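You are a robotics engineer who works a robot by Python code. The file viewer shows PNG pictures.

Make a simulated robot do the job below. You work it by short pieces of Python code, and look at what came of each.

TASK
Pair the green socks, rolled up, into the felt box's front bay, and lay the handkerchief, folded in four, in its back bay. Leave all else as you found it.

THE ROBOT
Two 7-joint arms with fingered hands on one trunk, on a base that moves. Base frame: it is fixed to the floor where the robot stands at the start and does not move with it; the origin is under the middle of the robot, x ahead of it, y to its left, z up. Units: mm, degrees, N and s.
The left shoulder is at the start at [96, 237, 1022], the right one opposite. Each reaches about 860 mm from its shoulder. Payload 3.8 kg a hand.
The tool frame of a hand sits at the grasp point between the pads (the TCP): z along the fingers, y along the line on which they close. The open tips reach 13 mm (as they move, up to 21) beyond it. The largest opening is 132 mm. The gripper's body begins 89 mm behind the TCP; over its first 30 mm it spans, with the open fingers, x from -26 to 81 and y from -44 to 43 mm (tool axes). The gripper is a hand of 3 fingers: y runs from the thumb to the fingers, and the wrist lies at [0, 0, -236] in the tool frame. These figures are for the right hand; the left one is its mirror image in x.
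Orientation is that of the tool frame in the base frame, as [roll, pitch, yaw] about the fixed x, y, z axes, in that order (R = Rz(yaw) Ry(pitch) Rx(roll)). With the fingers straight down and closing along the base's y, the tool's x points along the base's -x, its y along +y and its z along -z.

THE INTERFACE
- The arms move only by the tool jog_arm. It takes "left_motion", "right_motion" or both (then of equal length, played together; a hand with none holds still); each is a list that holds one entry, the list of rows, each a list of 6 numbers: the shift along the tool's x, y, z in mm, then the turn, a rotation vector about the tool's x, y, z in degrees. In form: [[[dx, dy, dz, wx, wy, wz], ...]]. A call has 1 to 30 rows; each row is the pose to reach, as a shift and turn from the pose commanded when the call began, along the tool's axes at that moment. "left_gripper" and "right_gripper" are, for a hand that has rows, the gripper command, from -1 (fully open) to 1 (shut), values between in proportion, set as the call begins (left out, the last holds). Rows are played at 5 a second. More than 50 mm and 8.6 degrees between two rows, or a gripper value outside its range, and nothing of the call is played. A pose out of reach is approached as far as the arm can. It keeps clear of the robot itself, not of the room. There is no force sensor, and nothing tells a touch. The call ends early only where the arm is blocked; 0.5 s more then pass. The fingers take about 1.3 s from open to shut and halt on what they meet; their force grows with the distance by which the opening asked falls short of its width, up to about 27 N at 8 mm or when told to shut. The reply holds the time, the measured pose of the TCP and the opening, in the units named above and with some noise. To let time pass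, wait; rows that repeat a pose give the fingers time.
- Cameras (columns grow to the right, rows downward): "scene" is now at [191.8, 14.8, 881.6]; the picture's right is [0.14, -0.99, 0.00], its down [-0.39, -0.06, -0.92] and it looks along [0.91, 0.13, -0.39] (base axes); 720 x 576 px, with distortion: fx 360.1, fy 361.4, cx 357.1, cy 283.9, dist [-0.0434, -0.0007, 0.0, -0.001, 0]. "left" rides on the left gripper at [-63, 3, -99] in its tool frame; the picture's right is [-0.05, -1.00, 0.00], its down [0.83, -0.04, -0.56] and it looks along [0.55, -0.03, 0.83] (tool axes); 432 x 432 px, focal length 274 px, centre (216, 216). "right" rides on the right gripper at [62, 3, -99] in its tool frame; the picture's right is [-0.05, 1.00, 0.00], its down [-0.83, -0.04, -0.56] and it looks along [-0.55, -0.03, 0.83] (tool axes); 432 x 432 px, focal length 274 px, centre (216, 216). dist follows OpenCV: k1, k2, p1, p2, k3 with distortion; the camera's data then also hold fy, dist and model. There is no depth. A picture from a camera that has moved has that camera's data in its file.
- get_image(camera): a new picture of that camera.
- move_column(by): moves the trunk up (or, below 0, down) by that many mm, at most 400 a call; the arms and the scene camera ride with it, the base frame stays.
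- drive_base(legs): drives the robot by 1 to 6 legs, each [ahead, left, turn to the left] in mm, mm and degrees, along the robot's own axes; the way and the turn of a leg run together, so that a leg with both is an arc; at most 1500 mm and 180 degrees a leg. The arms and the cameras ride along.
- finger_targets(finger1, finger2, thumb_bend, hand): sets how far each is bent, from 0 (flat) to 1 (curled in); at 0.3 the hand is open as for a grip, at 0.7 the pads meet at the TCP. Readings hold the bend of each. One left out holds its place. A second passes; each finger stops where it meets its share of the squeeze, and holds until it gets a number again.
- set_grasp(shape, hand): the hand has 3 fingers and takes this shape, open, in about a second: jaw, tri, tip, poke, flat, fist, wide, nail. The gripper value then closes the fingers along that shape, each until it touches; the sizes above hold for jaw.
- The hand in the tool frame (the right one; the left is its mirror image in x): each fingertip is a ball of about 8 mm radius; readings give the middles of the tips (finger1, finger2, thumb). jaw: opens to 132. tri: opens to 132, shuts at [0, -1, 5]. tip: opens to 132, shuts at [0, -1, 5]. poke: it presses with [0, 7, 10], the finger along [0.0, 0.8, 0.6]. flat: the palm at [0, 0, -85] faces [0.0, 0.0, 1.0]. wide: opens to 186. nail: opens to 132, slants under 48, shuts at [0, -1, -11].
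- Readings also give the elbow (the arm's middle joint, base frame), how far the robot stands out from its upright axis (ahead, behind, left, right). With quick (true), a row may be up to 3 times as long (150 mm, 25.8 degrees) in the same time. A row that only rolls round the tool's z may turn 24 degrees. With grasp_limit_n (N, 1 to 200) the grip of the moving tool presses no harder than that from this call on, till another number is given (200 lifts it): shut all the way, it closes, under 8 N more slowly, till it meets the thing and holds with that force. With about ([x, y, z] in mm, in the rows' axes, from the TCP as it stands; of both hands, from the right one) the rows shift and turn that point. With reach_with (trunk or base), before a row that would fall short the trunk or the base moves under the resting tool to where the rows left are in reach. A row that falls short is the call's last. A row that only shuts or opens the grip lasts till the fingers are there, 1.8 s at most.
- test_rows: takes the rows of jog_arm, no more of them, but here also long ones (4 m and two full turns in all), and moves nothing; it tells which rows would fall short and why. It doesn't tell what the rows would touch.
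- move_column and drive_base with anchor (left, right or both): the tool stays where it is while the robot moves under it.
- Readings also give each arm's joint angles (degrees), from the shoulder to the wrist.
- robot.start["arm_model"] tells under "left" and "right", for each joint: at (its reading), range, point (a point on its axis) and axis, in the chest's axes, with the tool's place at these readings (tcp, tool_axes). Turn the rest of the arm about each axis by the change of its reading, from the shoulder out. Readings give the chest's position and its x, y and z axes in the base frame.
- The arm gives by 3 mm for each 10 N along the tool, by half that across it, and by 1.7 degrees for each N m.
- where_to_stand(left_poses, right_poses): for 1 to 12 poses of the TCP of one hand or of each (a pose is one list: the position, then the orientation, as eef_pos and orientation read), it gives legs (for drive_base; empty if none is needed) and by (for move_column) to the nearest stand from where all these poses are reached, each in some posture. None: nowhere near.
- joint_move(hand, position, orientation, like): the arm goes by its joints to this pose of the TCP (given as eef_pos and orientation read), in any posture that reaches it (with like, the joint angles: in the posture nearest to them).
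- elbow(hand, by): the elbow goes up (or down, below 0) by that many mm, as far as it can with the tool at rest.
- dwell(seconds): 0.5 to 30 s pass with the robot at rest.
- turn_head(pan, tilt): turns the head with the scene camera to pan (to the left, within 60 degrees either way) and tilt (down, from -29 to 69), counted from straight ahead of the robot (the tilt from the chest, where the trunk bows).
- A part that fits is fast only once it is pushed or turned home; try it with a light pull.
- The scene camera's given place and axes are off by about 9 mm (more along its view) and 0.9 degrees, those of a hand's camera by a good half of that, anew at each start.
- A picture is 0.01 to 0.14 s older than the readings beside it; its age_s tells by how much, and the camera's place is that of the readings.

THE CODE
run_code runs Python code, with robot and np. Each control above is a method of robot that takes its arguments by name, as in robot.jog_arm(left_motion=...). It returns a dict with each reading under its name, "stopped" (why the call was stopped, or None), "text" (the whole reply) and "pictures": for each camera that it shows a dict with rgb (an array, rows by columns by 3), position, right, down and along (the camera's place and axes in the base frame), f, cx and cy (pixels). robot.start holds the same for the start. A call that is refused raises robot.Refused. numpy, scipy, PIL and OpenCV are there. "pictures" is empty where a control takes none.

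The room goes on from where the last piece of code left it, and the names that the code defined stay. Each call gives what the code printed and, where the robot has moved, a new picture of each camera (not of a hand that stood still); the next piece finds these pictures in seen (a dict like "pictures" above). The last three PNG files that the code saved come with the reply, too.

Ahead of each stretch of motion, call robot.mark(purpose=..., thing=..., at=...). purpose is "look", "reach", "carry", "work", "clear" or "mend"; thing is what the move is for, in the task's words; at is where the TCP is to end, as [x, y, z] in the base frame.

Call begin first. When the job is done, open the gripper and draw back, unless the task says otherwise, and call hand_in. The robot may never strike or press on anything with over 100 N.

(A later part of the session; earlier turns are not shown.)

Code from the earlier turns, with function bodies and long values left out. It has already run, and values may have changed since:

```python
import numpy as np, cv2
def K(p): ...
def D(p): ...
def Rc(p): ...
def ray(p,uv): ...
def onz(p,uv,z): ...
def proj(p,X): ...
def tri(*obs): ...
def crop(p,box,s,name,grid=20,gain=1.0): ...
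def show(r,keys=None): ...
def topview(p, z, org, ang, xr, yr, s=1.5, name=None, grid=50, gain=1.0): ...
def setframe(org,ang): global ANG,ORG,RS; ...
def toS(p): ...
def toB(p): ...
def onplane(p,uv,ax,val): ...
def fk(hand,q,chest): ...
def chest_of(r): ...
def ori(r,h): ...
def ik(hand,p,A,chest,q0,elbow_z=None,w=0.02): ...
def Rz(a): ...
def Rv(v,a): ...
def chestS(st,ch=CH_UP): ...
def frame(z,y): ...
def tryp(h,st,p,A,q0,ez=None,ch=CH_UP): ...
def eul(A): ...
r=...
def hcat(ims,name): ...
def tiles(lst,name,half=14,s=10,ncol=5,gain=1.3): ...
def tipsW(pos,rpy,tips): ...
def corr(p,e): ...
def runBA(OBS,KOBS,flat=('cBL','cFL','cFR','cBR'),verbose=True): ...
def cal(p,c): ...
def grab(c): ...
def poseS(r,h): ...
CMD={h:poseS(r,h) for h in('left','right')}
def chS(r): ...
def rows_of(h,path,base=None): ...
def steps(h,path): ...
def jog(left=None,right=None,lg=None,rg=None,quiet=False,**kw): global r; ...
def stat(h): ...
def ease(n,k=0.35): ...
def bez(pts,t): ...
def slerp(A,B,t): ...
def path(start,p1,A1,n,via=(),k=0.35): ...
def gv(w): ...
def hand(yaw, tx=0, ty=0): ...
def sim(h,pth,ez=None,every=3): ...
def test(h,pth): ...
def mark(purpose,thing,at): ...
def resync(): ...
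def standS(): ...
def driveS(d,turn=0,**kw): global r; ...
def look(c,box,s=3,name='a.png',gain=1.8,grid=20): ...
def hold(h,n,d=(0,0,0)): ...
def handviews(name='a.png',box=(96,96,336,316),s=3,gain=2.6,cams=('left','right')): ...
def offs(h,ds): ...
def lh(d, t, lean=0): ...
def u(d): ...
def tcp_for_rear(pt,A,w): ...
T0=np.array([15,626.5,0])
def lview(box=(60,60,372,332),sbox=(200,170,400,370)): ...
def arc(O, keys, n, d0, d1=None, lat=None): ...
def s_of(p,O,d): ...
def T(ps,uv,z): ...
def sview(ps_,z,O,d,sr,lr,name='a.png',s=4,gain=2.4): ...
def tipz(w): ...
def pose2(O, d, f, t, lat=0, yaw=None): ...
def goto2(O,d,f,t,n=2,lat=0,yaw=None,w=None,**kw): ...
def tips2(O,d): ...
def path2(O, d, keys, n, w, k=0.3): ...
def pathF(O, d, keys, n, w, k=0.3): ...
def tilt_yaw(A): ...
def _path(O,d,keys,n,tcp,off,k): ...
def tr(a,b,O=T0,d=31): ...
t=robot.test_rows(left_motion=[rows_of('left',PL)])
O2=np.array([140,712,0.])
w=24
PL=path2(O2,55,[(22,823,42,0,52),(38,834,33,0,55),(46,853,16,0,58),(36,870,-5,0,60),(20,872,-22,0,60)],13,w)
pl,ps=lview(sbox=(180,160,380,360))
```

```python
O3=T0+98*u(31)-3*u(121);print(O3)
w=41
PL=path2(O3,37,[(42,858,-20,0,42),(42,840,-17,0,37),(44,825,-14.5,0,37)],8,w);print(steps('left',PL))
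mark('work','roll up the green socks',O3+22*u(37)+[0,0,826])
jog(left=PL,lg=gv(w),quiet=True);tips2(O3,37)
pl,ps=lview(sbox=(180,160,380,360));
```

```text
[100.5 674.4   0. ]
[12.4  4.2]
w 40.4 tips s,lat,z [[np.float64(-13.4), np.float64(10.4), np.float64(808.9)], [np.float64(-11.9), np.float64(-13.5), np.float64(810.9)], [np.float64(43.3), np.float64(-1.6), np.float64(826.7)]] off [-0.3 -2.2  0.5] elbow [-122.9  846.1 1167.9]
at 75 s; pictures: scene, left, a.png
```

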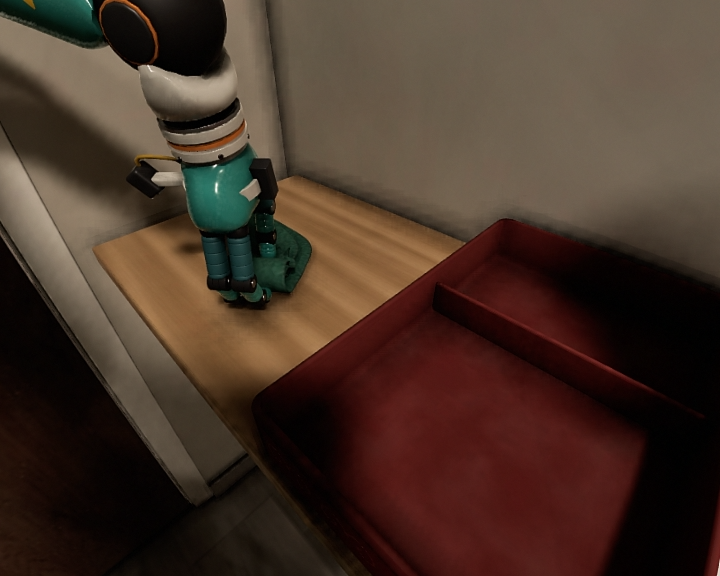

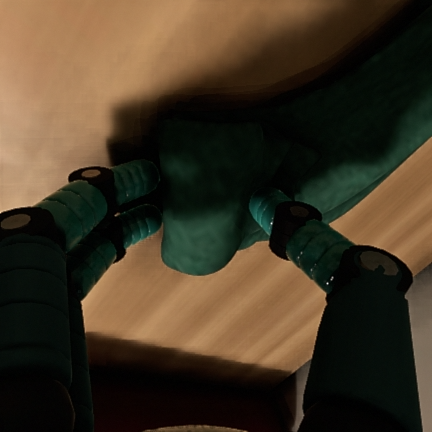

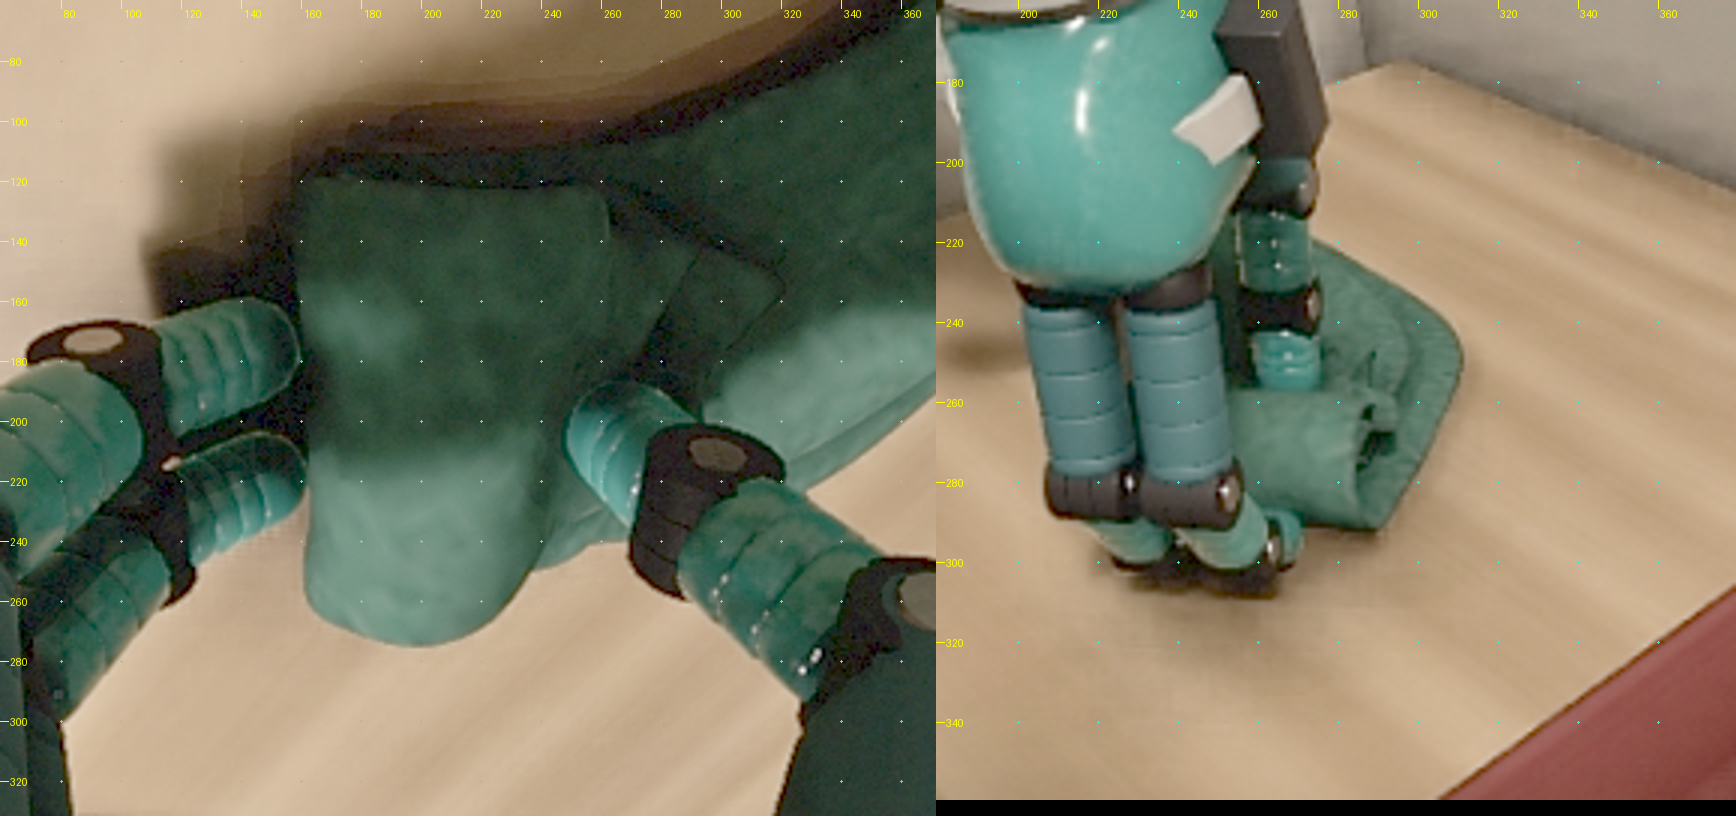

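```python
goto2(O3,37,(-6,821),(42,827),n=2,w=36)
goto2(O3,37,(11,824),(32,826),n=3,w=0)
w=3
PL=path2(O3,37,[(36,845,2,1,42),(46,864,12,4,52),(60,870,22,9,62)],8,w);print(steps('left',PL))
jog(left=PL,quiet=True);tips2(O3,37)
pl,ps=lview(sbox=(180,160,380,360));
```

```text
w 27.2 tips s,lat,z [[np.float64(-0.3), np.float64(9.7), np.float64(823.1)], [np.float64(-0.6), np.float64(-14.7), np.float64(823.8)], [np.float64(34.5), np.float64(-2.0), np.float64(829.8)]] off [ 1.5 -2.   0.4] elbow [-121.7  844.5 1174.8]
w 13.1 tips s,lat,z [[np.float64(10.8), np.float64(10.2), np.float64(825.1)], [np.float64(10.0), np.float64(-13.9), np.float64(826.6)], [np.float64(30.9), np.float64(-1.8), np.float64(830.1)]] off [ 1.  -1.6  0.5] elbow [-116.6  846.9 1175.4]
[9.6 5.7]
w 7.8 tips s,lat,z [[np.float64(37.1), np.float64(10.5), np.float64(877.9)], [np.float64(47.1), np.float64(-11.8), np.float64(877.6)], [np.float64(58.8), np.float64(6.9), np.float64(872.7)]] off [ 0.1 -1.9  0.2] elbow [-103.3  841.  1180.3]
at 79 s; pictures: scene, left, a.png
```

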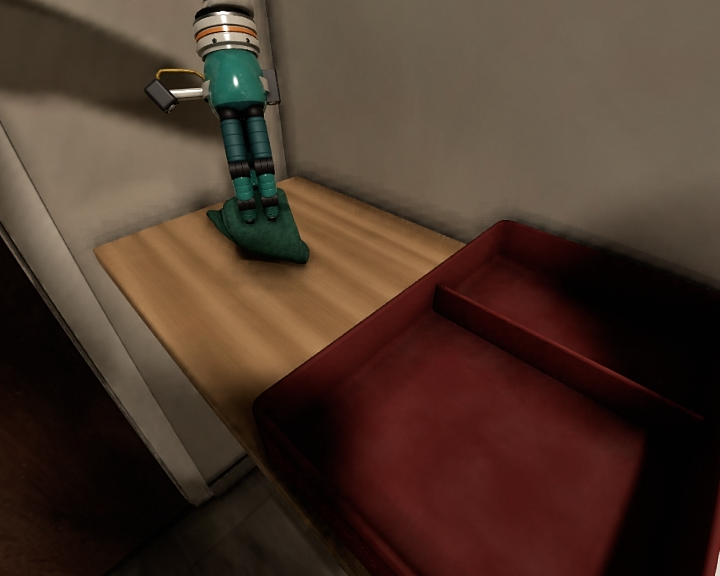

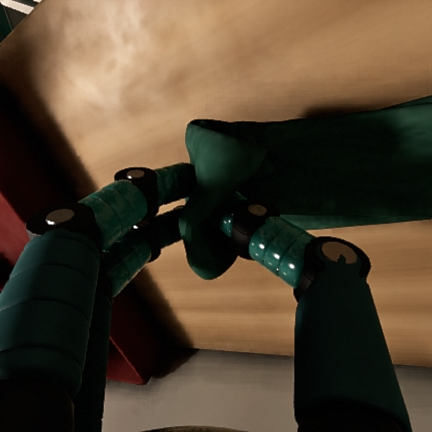

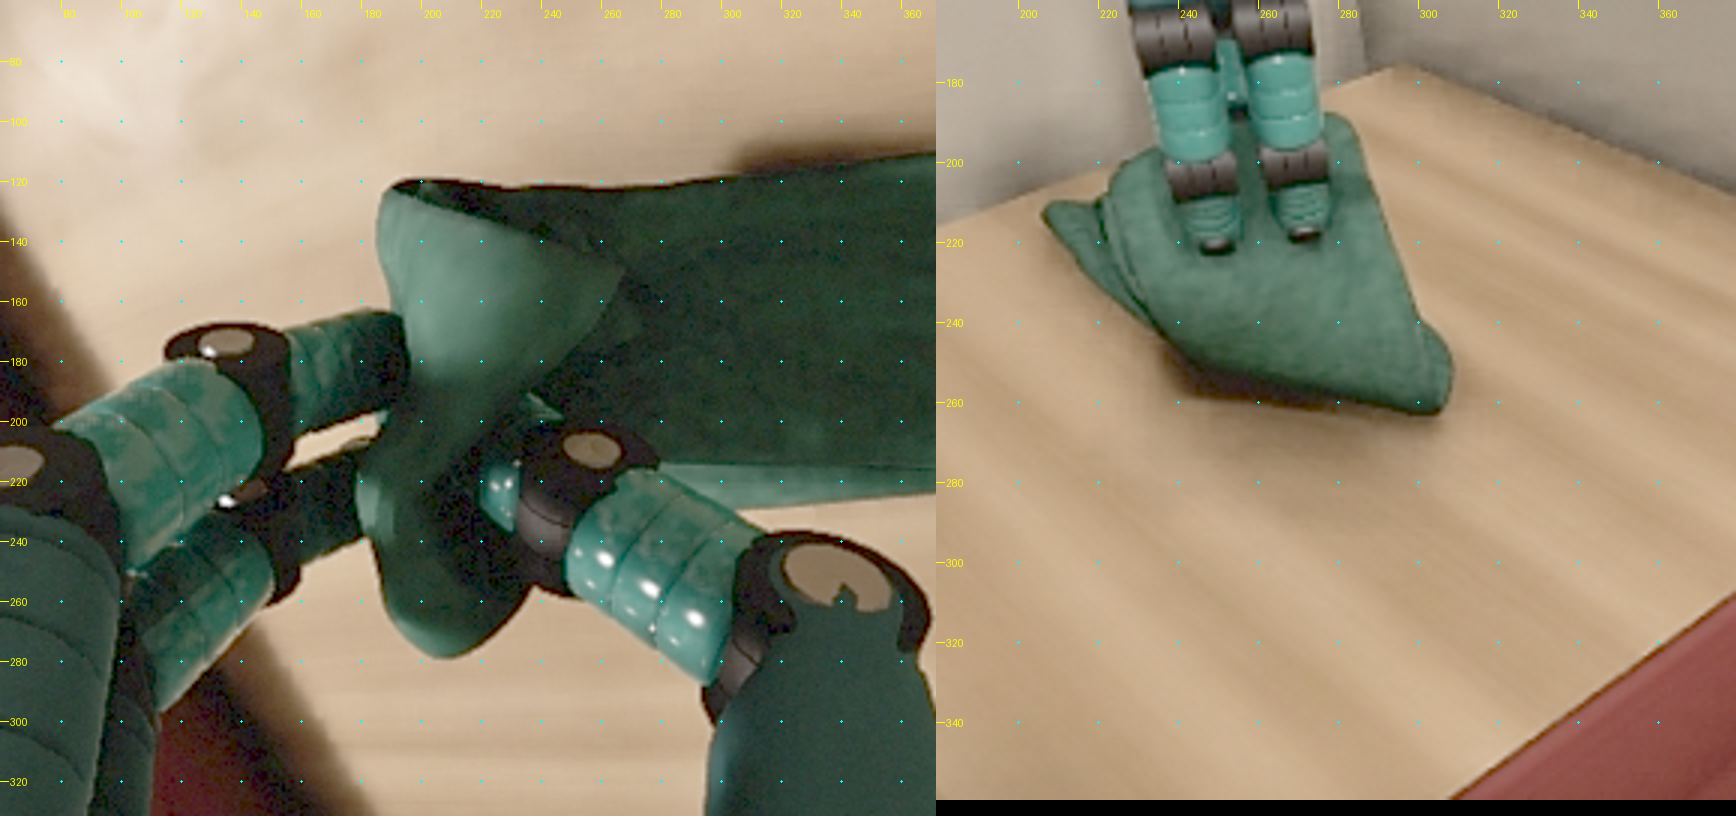

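```python
def grabN(c,n=8):
    ps_=[grab(c) for _ in range(n)];p=dict(ps_[0]);p['avg']=np.mean([q['rgb'].astype(float) for q in ps_],0);p['rgb']=p['avg'].round().astype(np.uint8);return p
def enh(p,box,s,name='a.png',top=None,grid=20):
    g=p.get('avg',p['rgb'].astype(float));g=cv2.GaussianBlur(g,(0,0),0.6)
    x0,y0,x1,y1=box;sub=g[y0:y1,x0:x1];green=(sub[...,1]>sub[...,0])
    top=top or np.percentile(sub[...,1][green],97)
    im=(255*np.clip(g/top,0,1)**0.6).astype(np.uint8);return crop(im,box,s,name,grid=grid)
pl=grabN('left');enh(pl,(170,100,330,290),6);
```

```text
at 79 s; pictures: a.png
```

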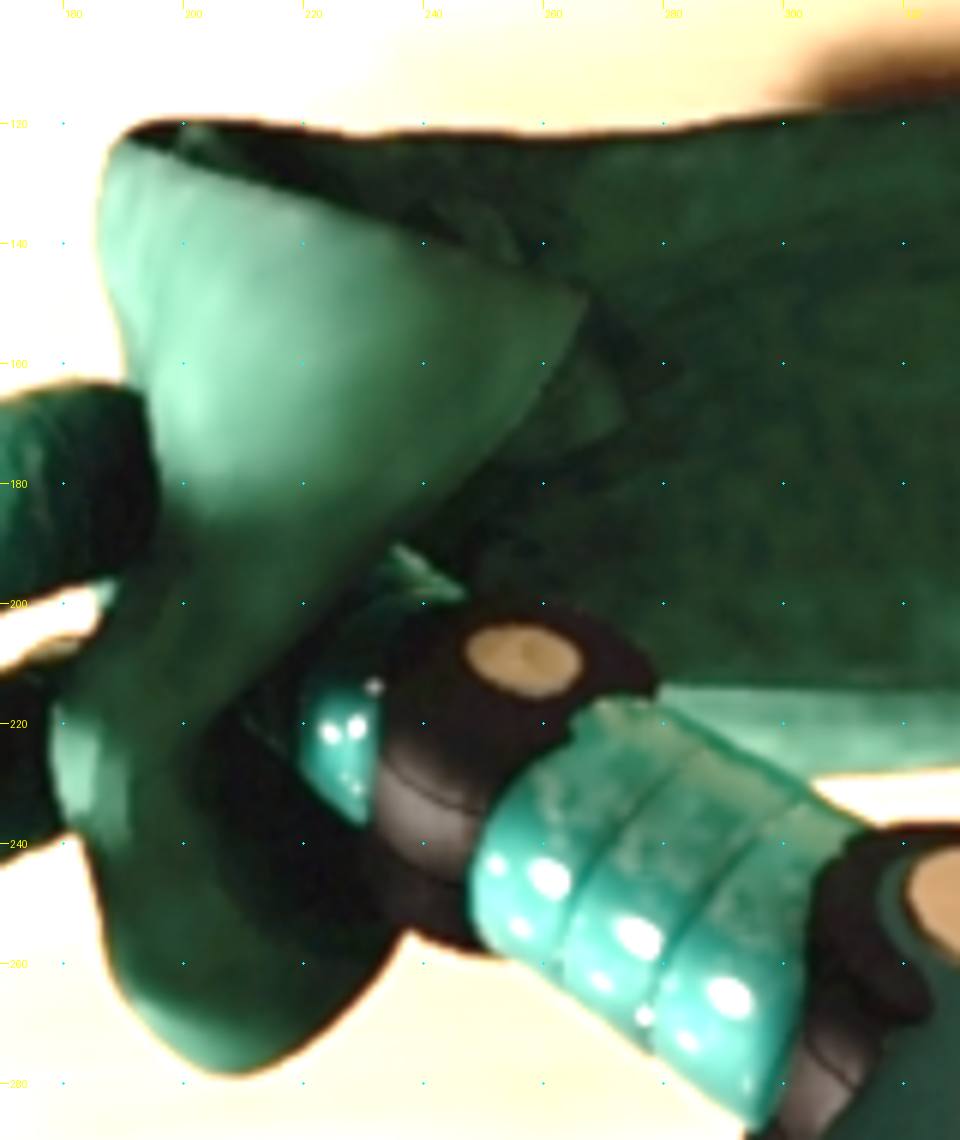

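```python
print(T(ps,(243,252),803),T(ps,(303,262),803))
O4=np.array([163,720,0.]);D4=82;tips2(O4,D4)
w=6
PL=path2(O4,D4,[(16,860,29,6,71),(29,840,34,1,77),(32,821,36,0,79)],8,w);print(steps('left',PL));sim('left',PL,every=9)
jog(left=PL,quiet=True);tips2(O4,D4)
pl,ps=lview(sbox=(180,160,380,360));
```

```text
[135.2 760.  803. ] [173.7 685.6 803. ]
w 7.8 tips s,lat,z [[np.float64(-20.2), np.float64(36.7), np.float64(877.9)], [np.float64(-28.9), np.float64(13.8), np.float64(877.6)], [np.float64(-7.4), np.float64(18.8), np.float64(872.7)]] off [ 0.1 -1.9  0.2] elbow [-103.3  841.  1180.3]
[10.6  3.8]
0 [144.9 716.  876.4] err 0.0 0.0 [ 63.5  77.4 -68.9  85.2 -65.4  79.9  72.1] elbow [ -98.8  838.6 1176.2]
7 [166.1 744.9 831. ] err 0.0 0.0 [ 57.3  69.  -67.   61.2 -53.8  82.3  64.5] elbow [ -81.2  824.6 1128.4]
w 7.8 tips s,lat,z [[np.float64(14.2), np.float64(11.8), np.float64(833.9)], [np.float64(11.8), np.float64(-12.9), np.float64(832.8)], [np.float64(29.8), np.float64(-1.7), np.float64(824.5)]] off [ 1.  -1.3  0.1] elbow [ -84.1  824.5 1130.5]
at 81 s; pictures: scene, left, a.png
```

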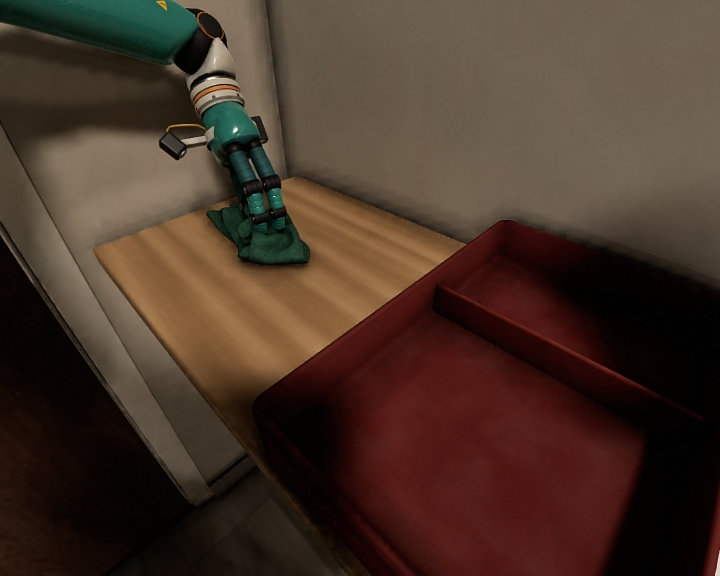

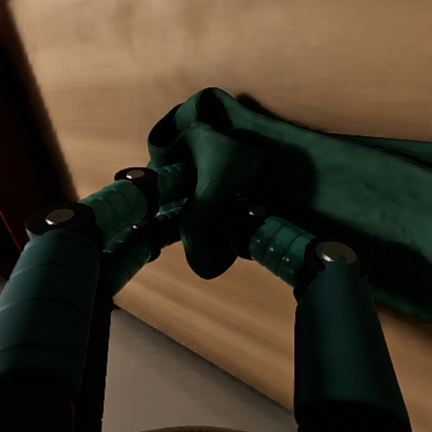

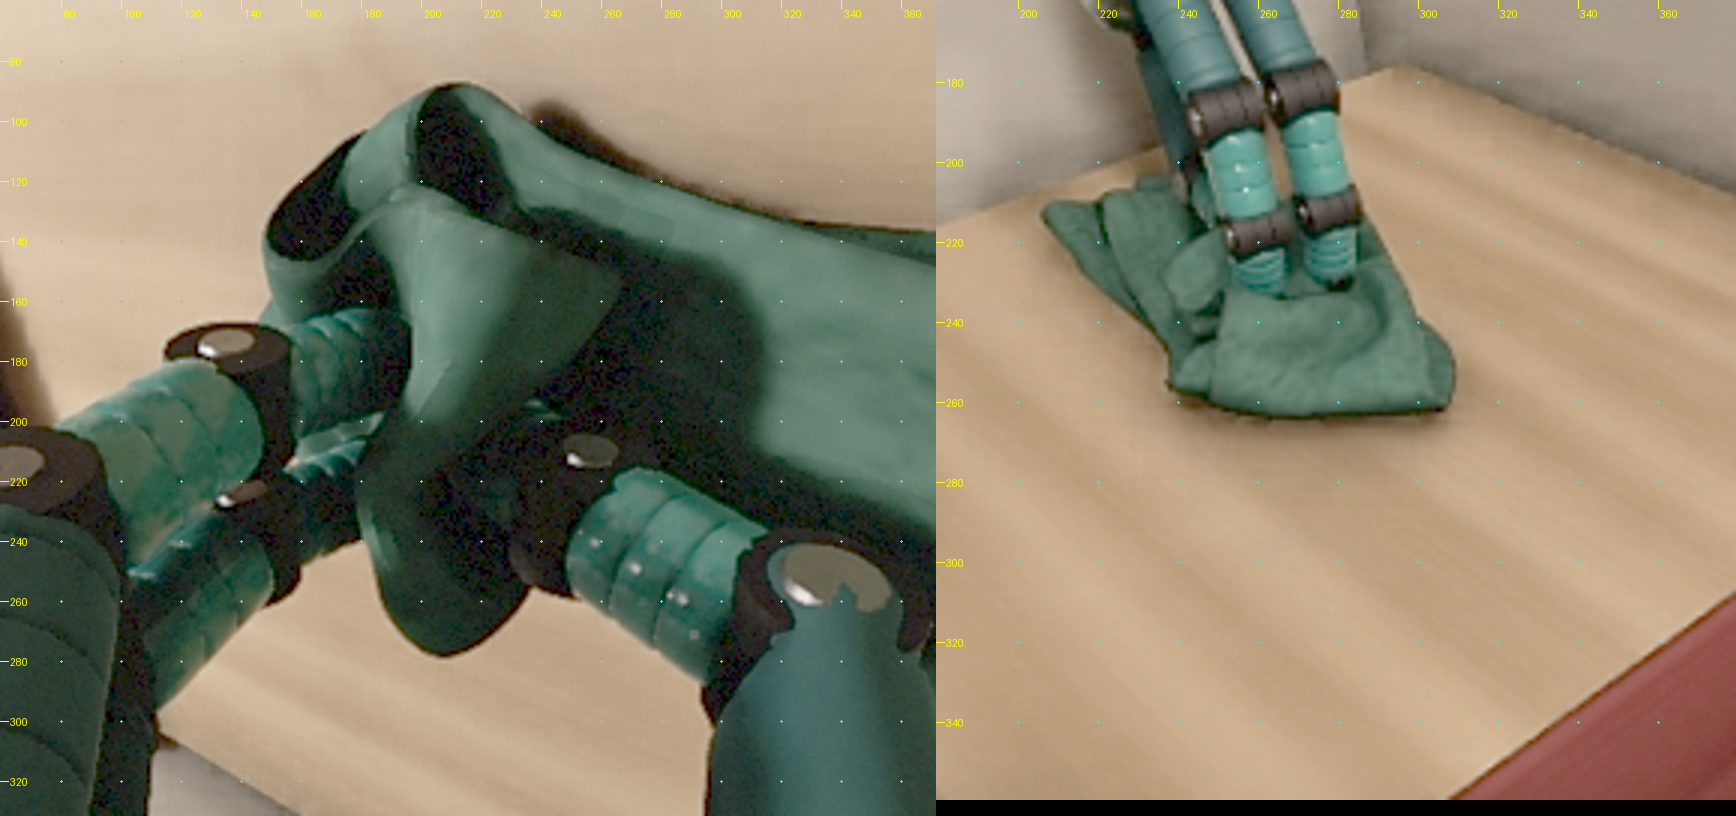

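```python
jog(left=path2(O4,D4,[(39,821,36,0,80),(45,819,35,0,81)],3,w),quiet=True);tips2(O4,D4)
goto2(O4,D4,(28,827),(60,819),n=4,yaw=81)
goto2(O4,D4,(31,822),(82,821),n=3,yaw=82)
pl,ps=lview(sbox=(180,160,380,360));
```

```text
w 7.8 tips s,lat,z [[np.float64(27.0), np.float64(11.7), np.float64(832.4)], [np.float64(25.4), np.float64(-13.1), np.float64(831.4)], [np.float64(43.1), np.float64(-1.2), np.float64(823.2)]] off [ 0.6 -0.8  0.9] elbow [ -82.7  823.1 1126.5]
w 18.2 tips s,lat,z [[np.float64(23.9), np.float64(8.9), np.float64(826.6)], [np.float64(25.4), np.float64(-15.4), np.float64(826.1)], [np.float64(60.0), np.float64(-3.0), np.float64(818.8)]] off [ 2.8 -1.8 -0.6] elbow [-100.7  838.9 1166.1]
w 36.4 tips s,lat,z [[np.float64(25.7), np.float64(10.5), np.float64(823.2)], [np.float64(28.3), np.float64(-15.0), np.float64(823.4)], [np.float64(80.0), np.float64(-1.9), np.float64(822.9)]] off [ 1.6 -1.6  1.4] elbow [ -97.8  837.3 1174.3]
at 85 s; pictures: scene, left, a.png
```

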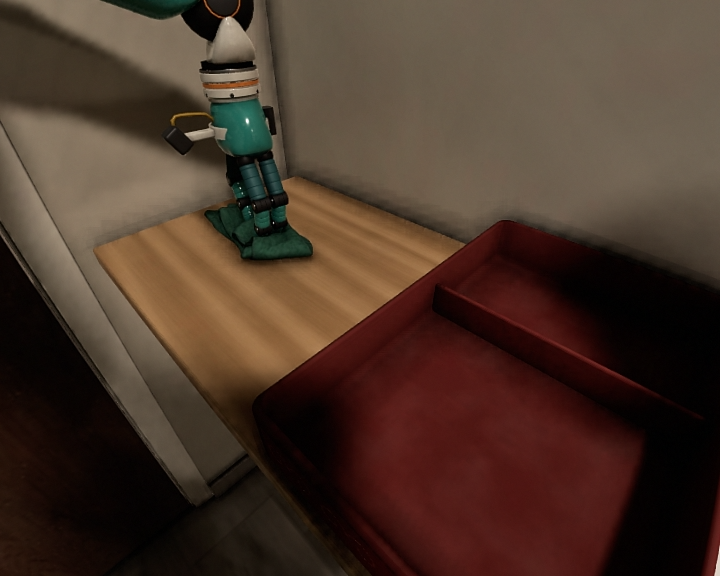

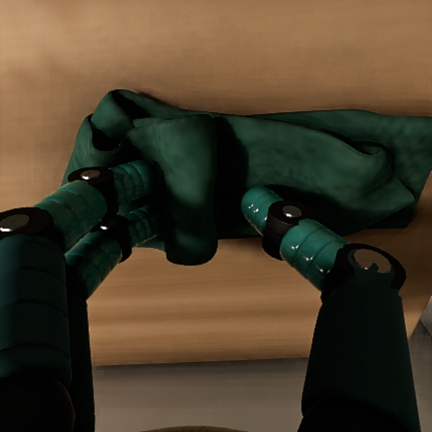

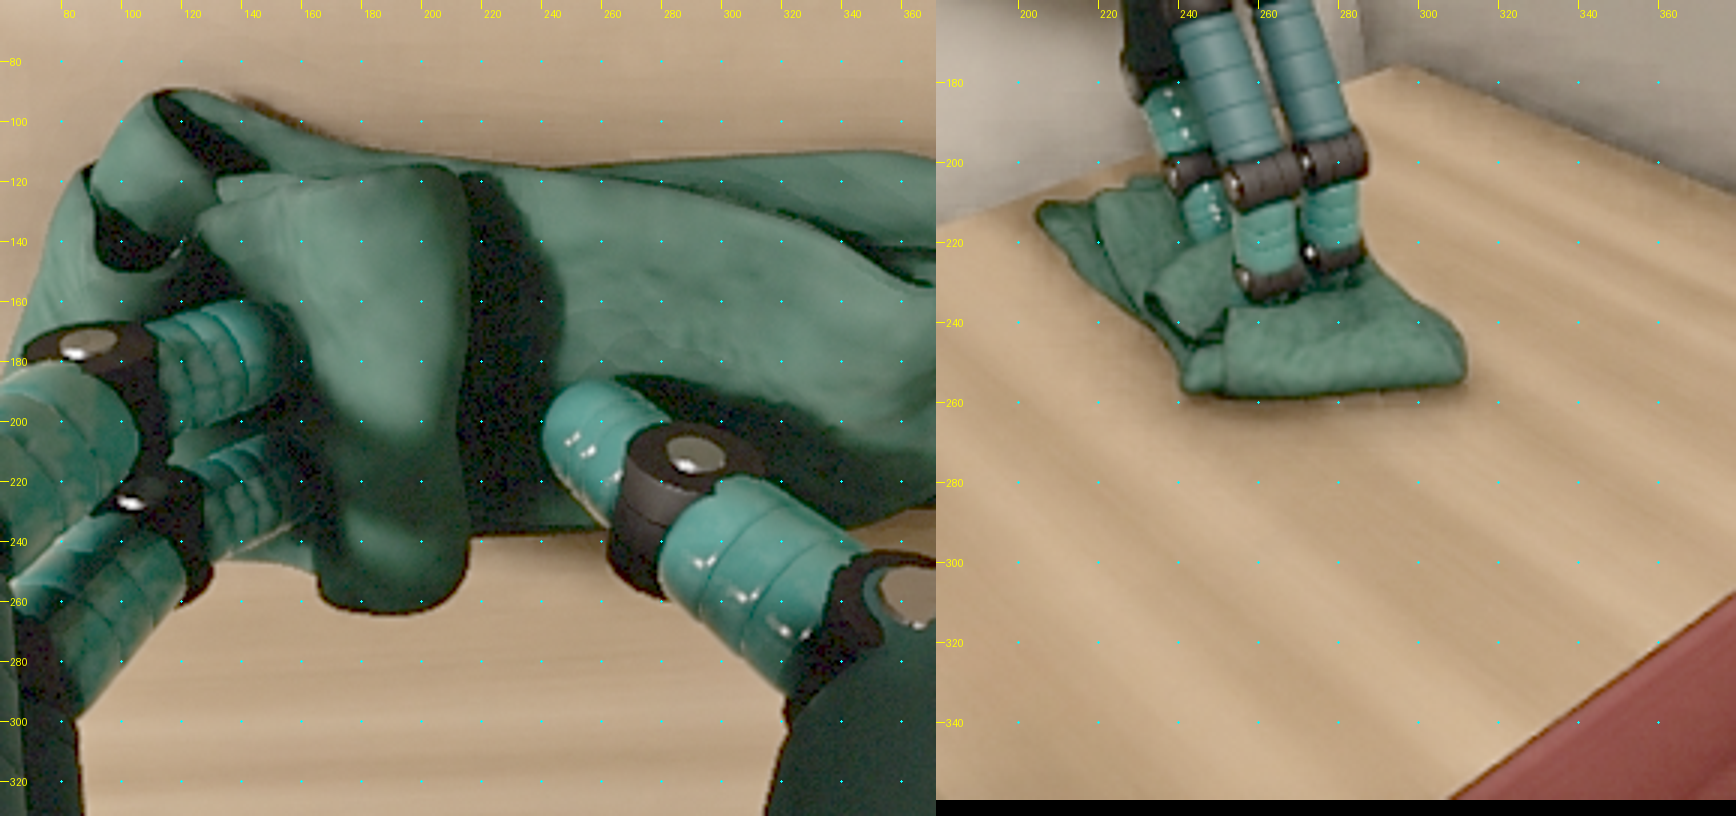

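```python
pl,ps=grabN('left',5),grabN('scene',5)
sview([pl,ps],812,O4,D4,(-60,190),(-80,80),s=4)
hcat([enh(ps,(200,190,330,275),6,'b.png'),enh(pl,(50,70,260,280),4,'b.png')],'b.png')
for uv in [(243,258),(275,259),(309,256)]: X=T(ps,uv,803);print(X,s_of(X,O4,D4),s_of(X,O4,D4+90))
```

```text
[127.7 747.7 803. ] 22.515396456099648 38.791912206723886
[154.  716.3 803. ] -4.91897084530507 8.35247002211347
[187.4 690.6 803. ] -25.696363436650177 -28.27737958423633
at 85 s; pictures: a.png, b.png
```

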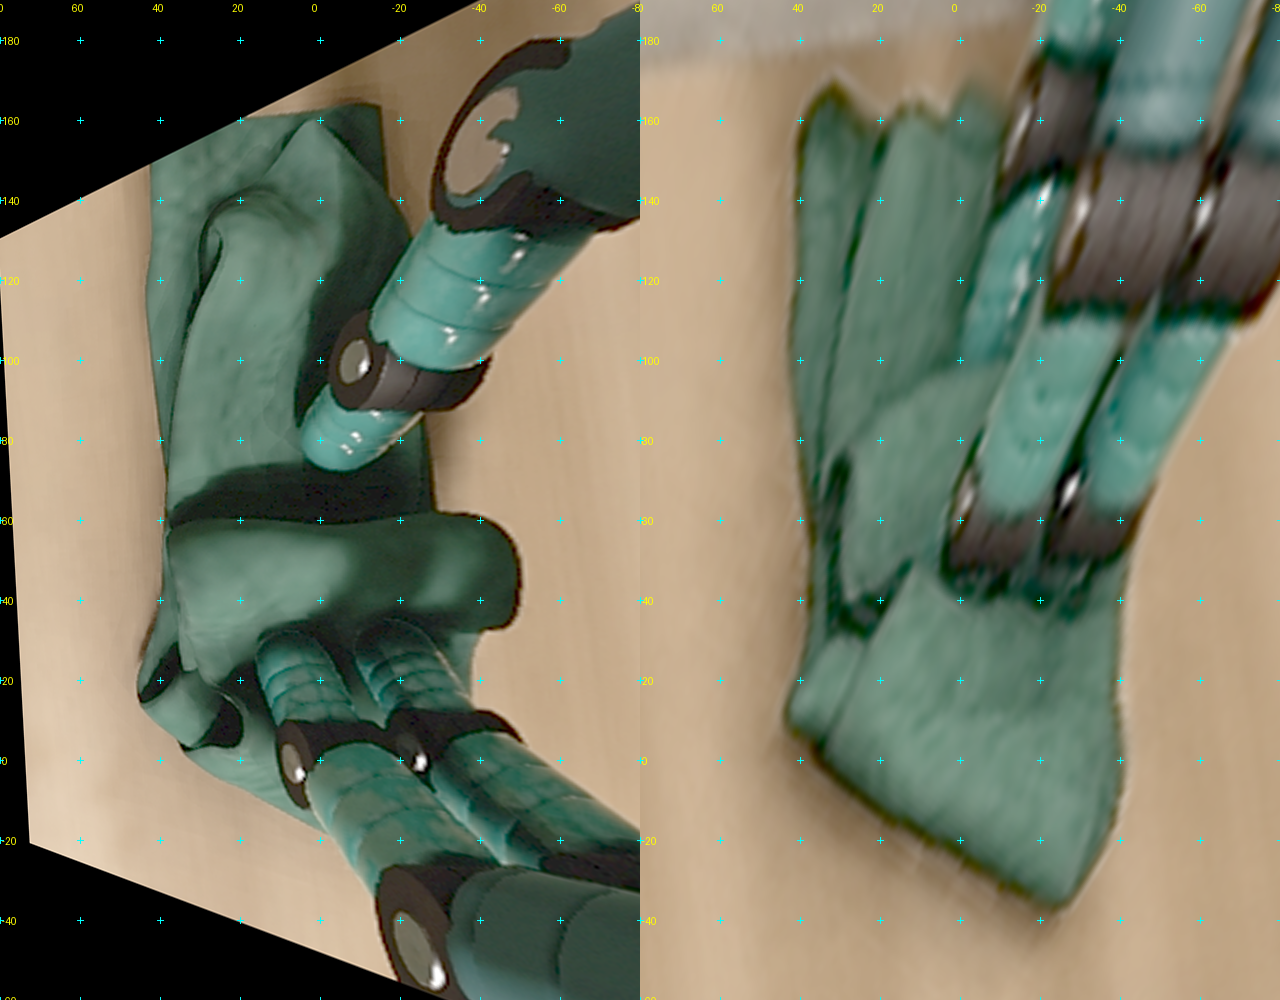

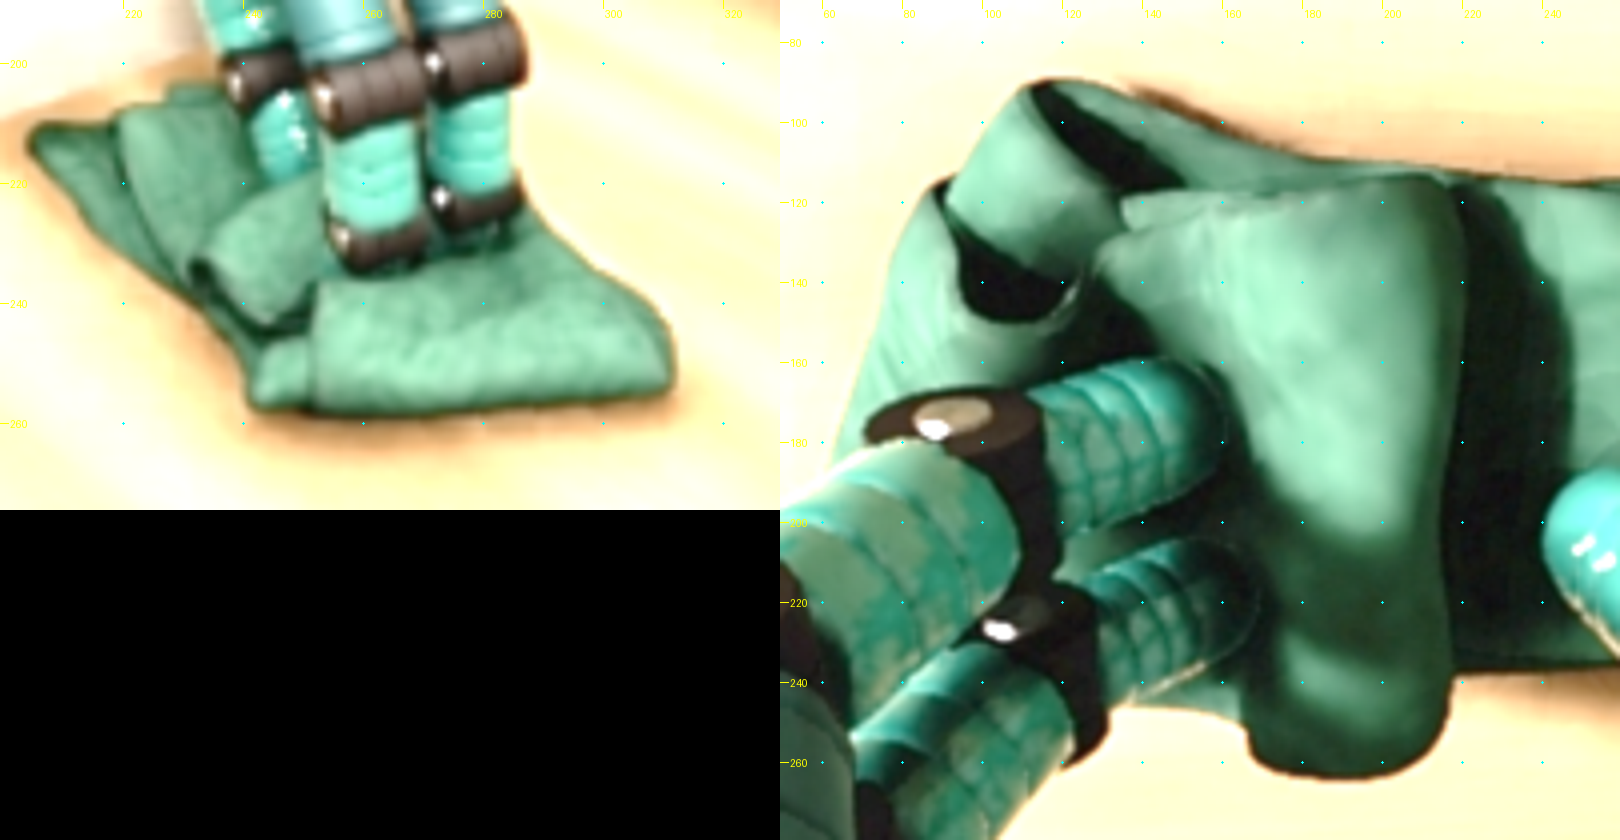

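```python
goto2(O4,D4,(29,823),(69,843),n=4,yaw=82)
p1,A1_,w_=pose2(O4,D4,(27,824),(54,838),0,82);p2,A2_,_=pose2(O4,D4,(23,834),(52,826),0,80)
PL=path(CMD['left'],p1,A1_,1,k=0);PL+=path(PL[-1],p2,A2_,6,k=.2);print(steps('left',PL),w_)
jog(left=PL,lg=gv(w_),quiet=True);tips2(O4,D4);print(r['left_bend'])
pl,ps=lview(sbox=(180,160,380,360));
```

```text
w 26.7 tips s,lat,z [[np.float64(27.3), np.float64(12.2), np.float64(824.5)], [np.float64(26.6), np.float64(-11.4), np.float64(823.6)], [np.float64(66.4), np.float64(0.1), np.float64(844.9)]] off [-0.4 -2.5  1.6] elbow [ -64.4  819.  1178.2]
[8.8 7.8] 13.4138126514911
w 7.2 tips s,lat,z [[np.float64(24.4), np.float64(11.4), np.float64(833.8)], [np.float64(24.3), np.float64(-13.2), np.float64(833.6)], [np.float64(47.0), np.float64(-1.2), np.float64(828.1)]] off [ 0.6 -1.7  0.7] elbow [-102.   838.6 1168.9]
[0.68, 0.68, 0.68]
at 88 s; pictures: scene, left, a.png
```

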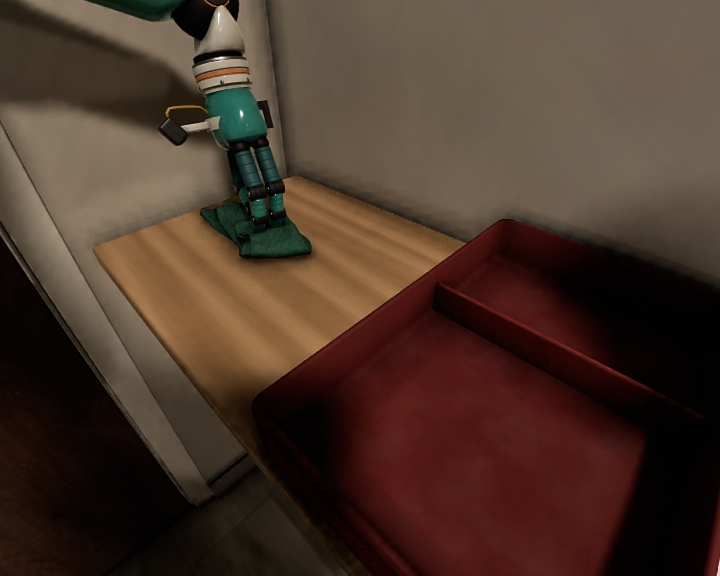

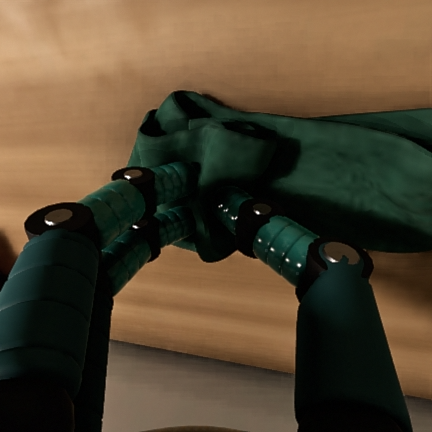

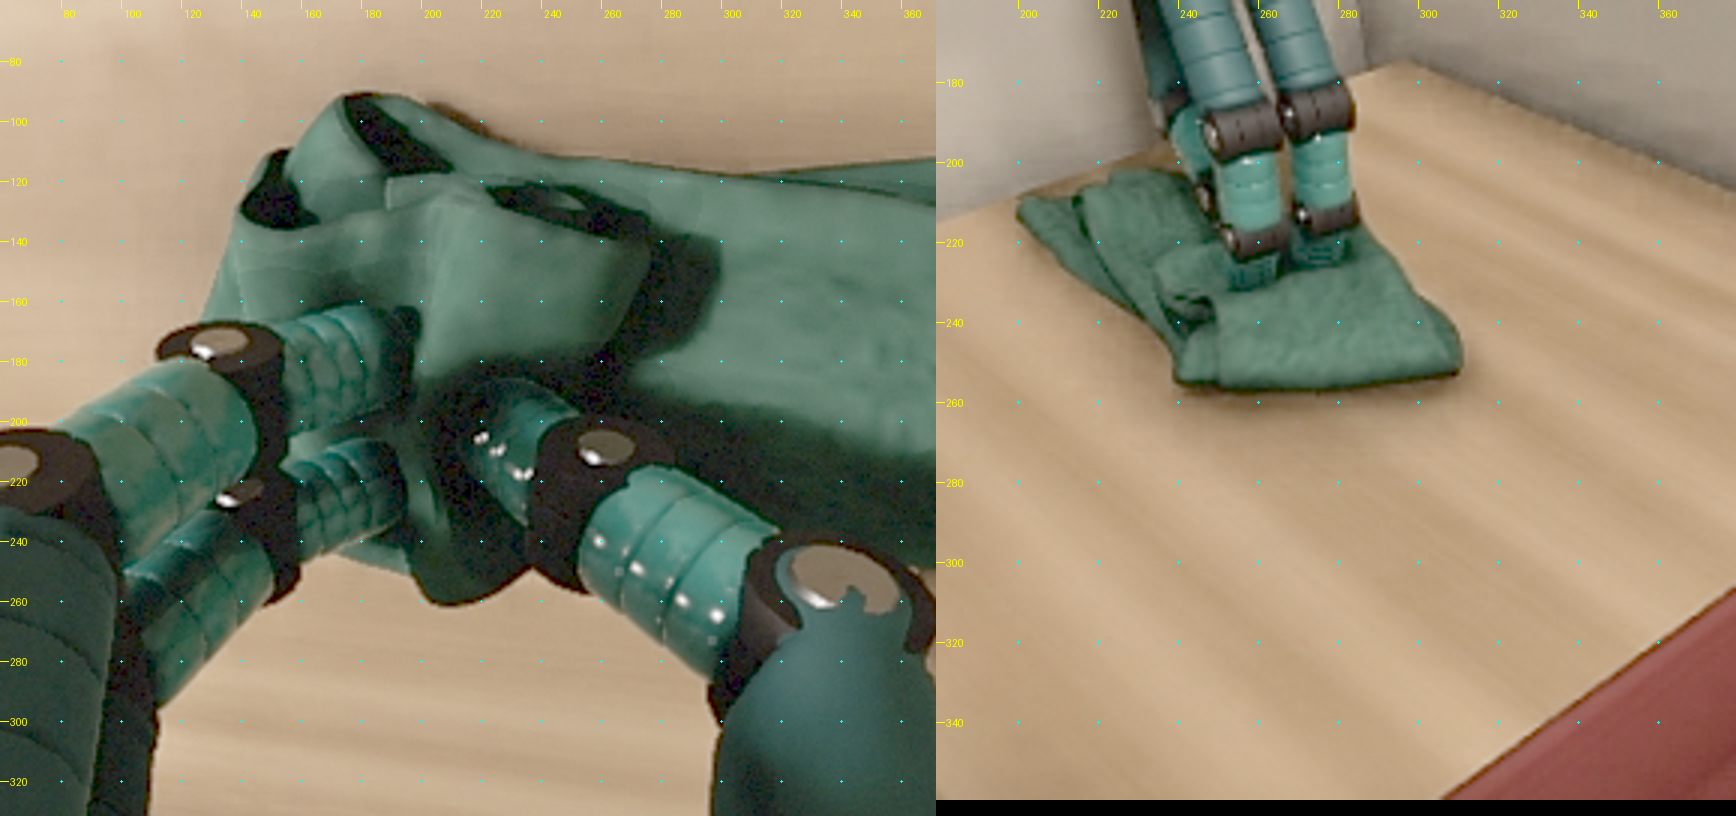

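```python
r=robot.finger_targets(hand='left',finger1=0.36,finger2=0.36);tips2(O4,D4);print(r['left_fingertips'],r['left_bend'])
def about(local,target,A): return np.array(target,float)-A@np.array(local,float),A
def W(O,d,s,lat,z): 
    p=np.array([O[0],O[1],0])+s*u(d)+lat*u(d+90);p[2]=z;return p
th=np.array(r['left_fingertips'][2]);fm=np.mean(r['left_fingertips'][:2],0);dd=np.linalg.norm(fm-th);print(dd)
pl,ps=lview(sbox=(180,160,380,360));
```

```text
w 41.5 tips s,lat,z [[np.float64(-7.0), np.float64(13.0), np.float64(836.5)], [np.float64(-7.5), np.float64(-11.3), np.float64(836.0)], [np.float64(47.0), np.float64(-1.1), np.float64(828.0)]] off [ 0.5 -1.7  0.6] elbow [-102.   838.6 1168.9]
[[-12.3, 42.8, 10.4], [12.0, 42.4, 10.7], [0.0, -11.9, 4.1]] [0.48, 0.48, 0.68]
54.88055211092541
at 90 s; pictures: scene, left, a.png
```

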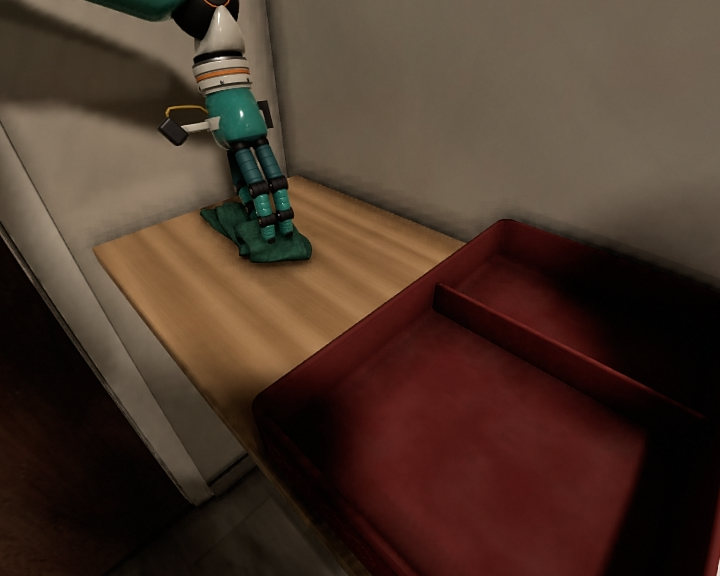

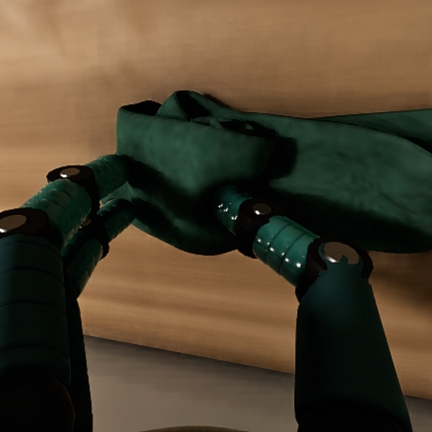

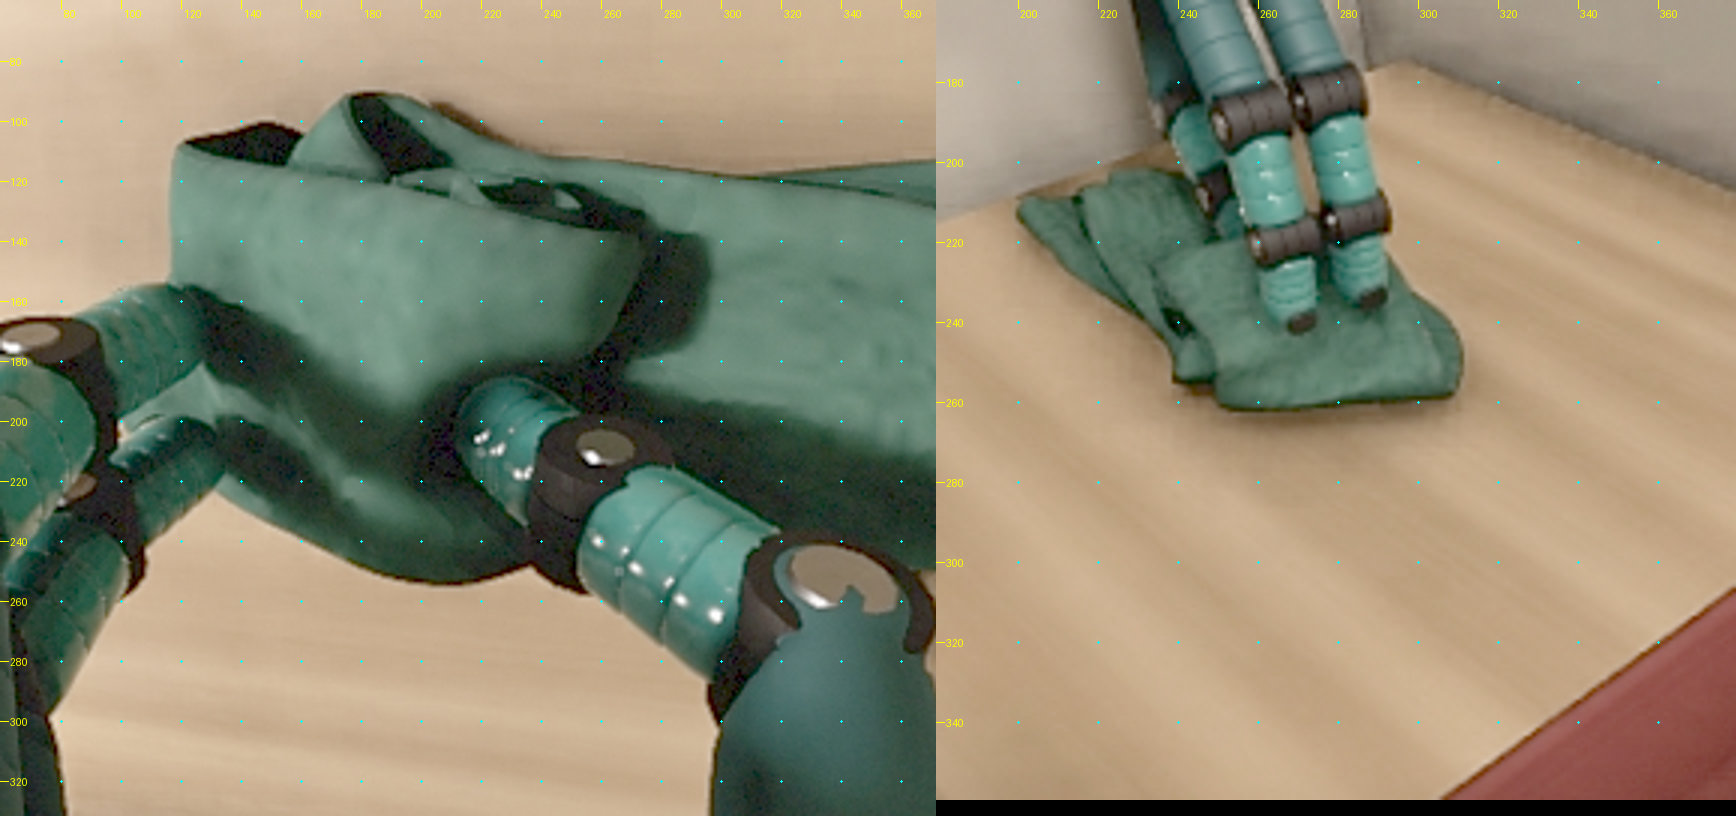

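```python
tp=CMD['left'][0]+CMD['left'][1]@th
def pivot(local,tp0,tp1,A1,n,k=.3):
    A0=CMD['left'][1];return [about(local,tp0+(tp1-tp0)*t,slerp(A0,A1,t)) for t in ease(n,k)]
jog(left=pivot(th,tp,tp,lh(73,24),3),quiet=True);tips2(O4,D4);print(r['left_fingertips'],r['left_bend'])
if r['left_bend'][0]>0.38:
    r=robot.finger_targets(hand='left',finger1=0.32,finger2=0.32);tips2(O4,D4);print(r['left_fingertips'],r['left_bend'])
pl,ps=lview(sbox=(180,160,380,360));
```

```text
w 61.4 tips s,lat,z [[np.float64(-20.0), np.float64(20.8), np.float64(857.4)], [np.float64(-23.6), np.float64(-3.1), np.float64(857.3)], [np.float64(47.6), np.float64(-1.7), np.float64(827.9)]] off [ 1.2 -1.2  0.5] elbow [ -86.2  829.3 1155. ]
[[-11.8, 64.3, 5.2], [12.4, 64.2, 5.2], [0.0, -11.9, 4.1]] [0.36, 0.36, 0.68]
at 91 s; pictures: scene, left, a.png
```

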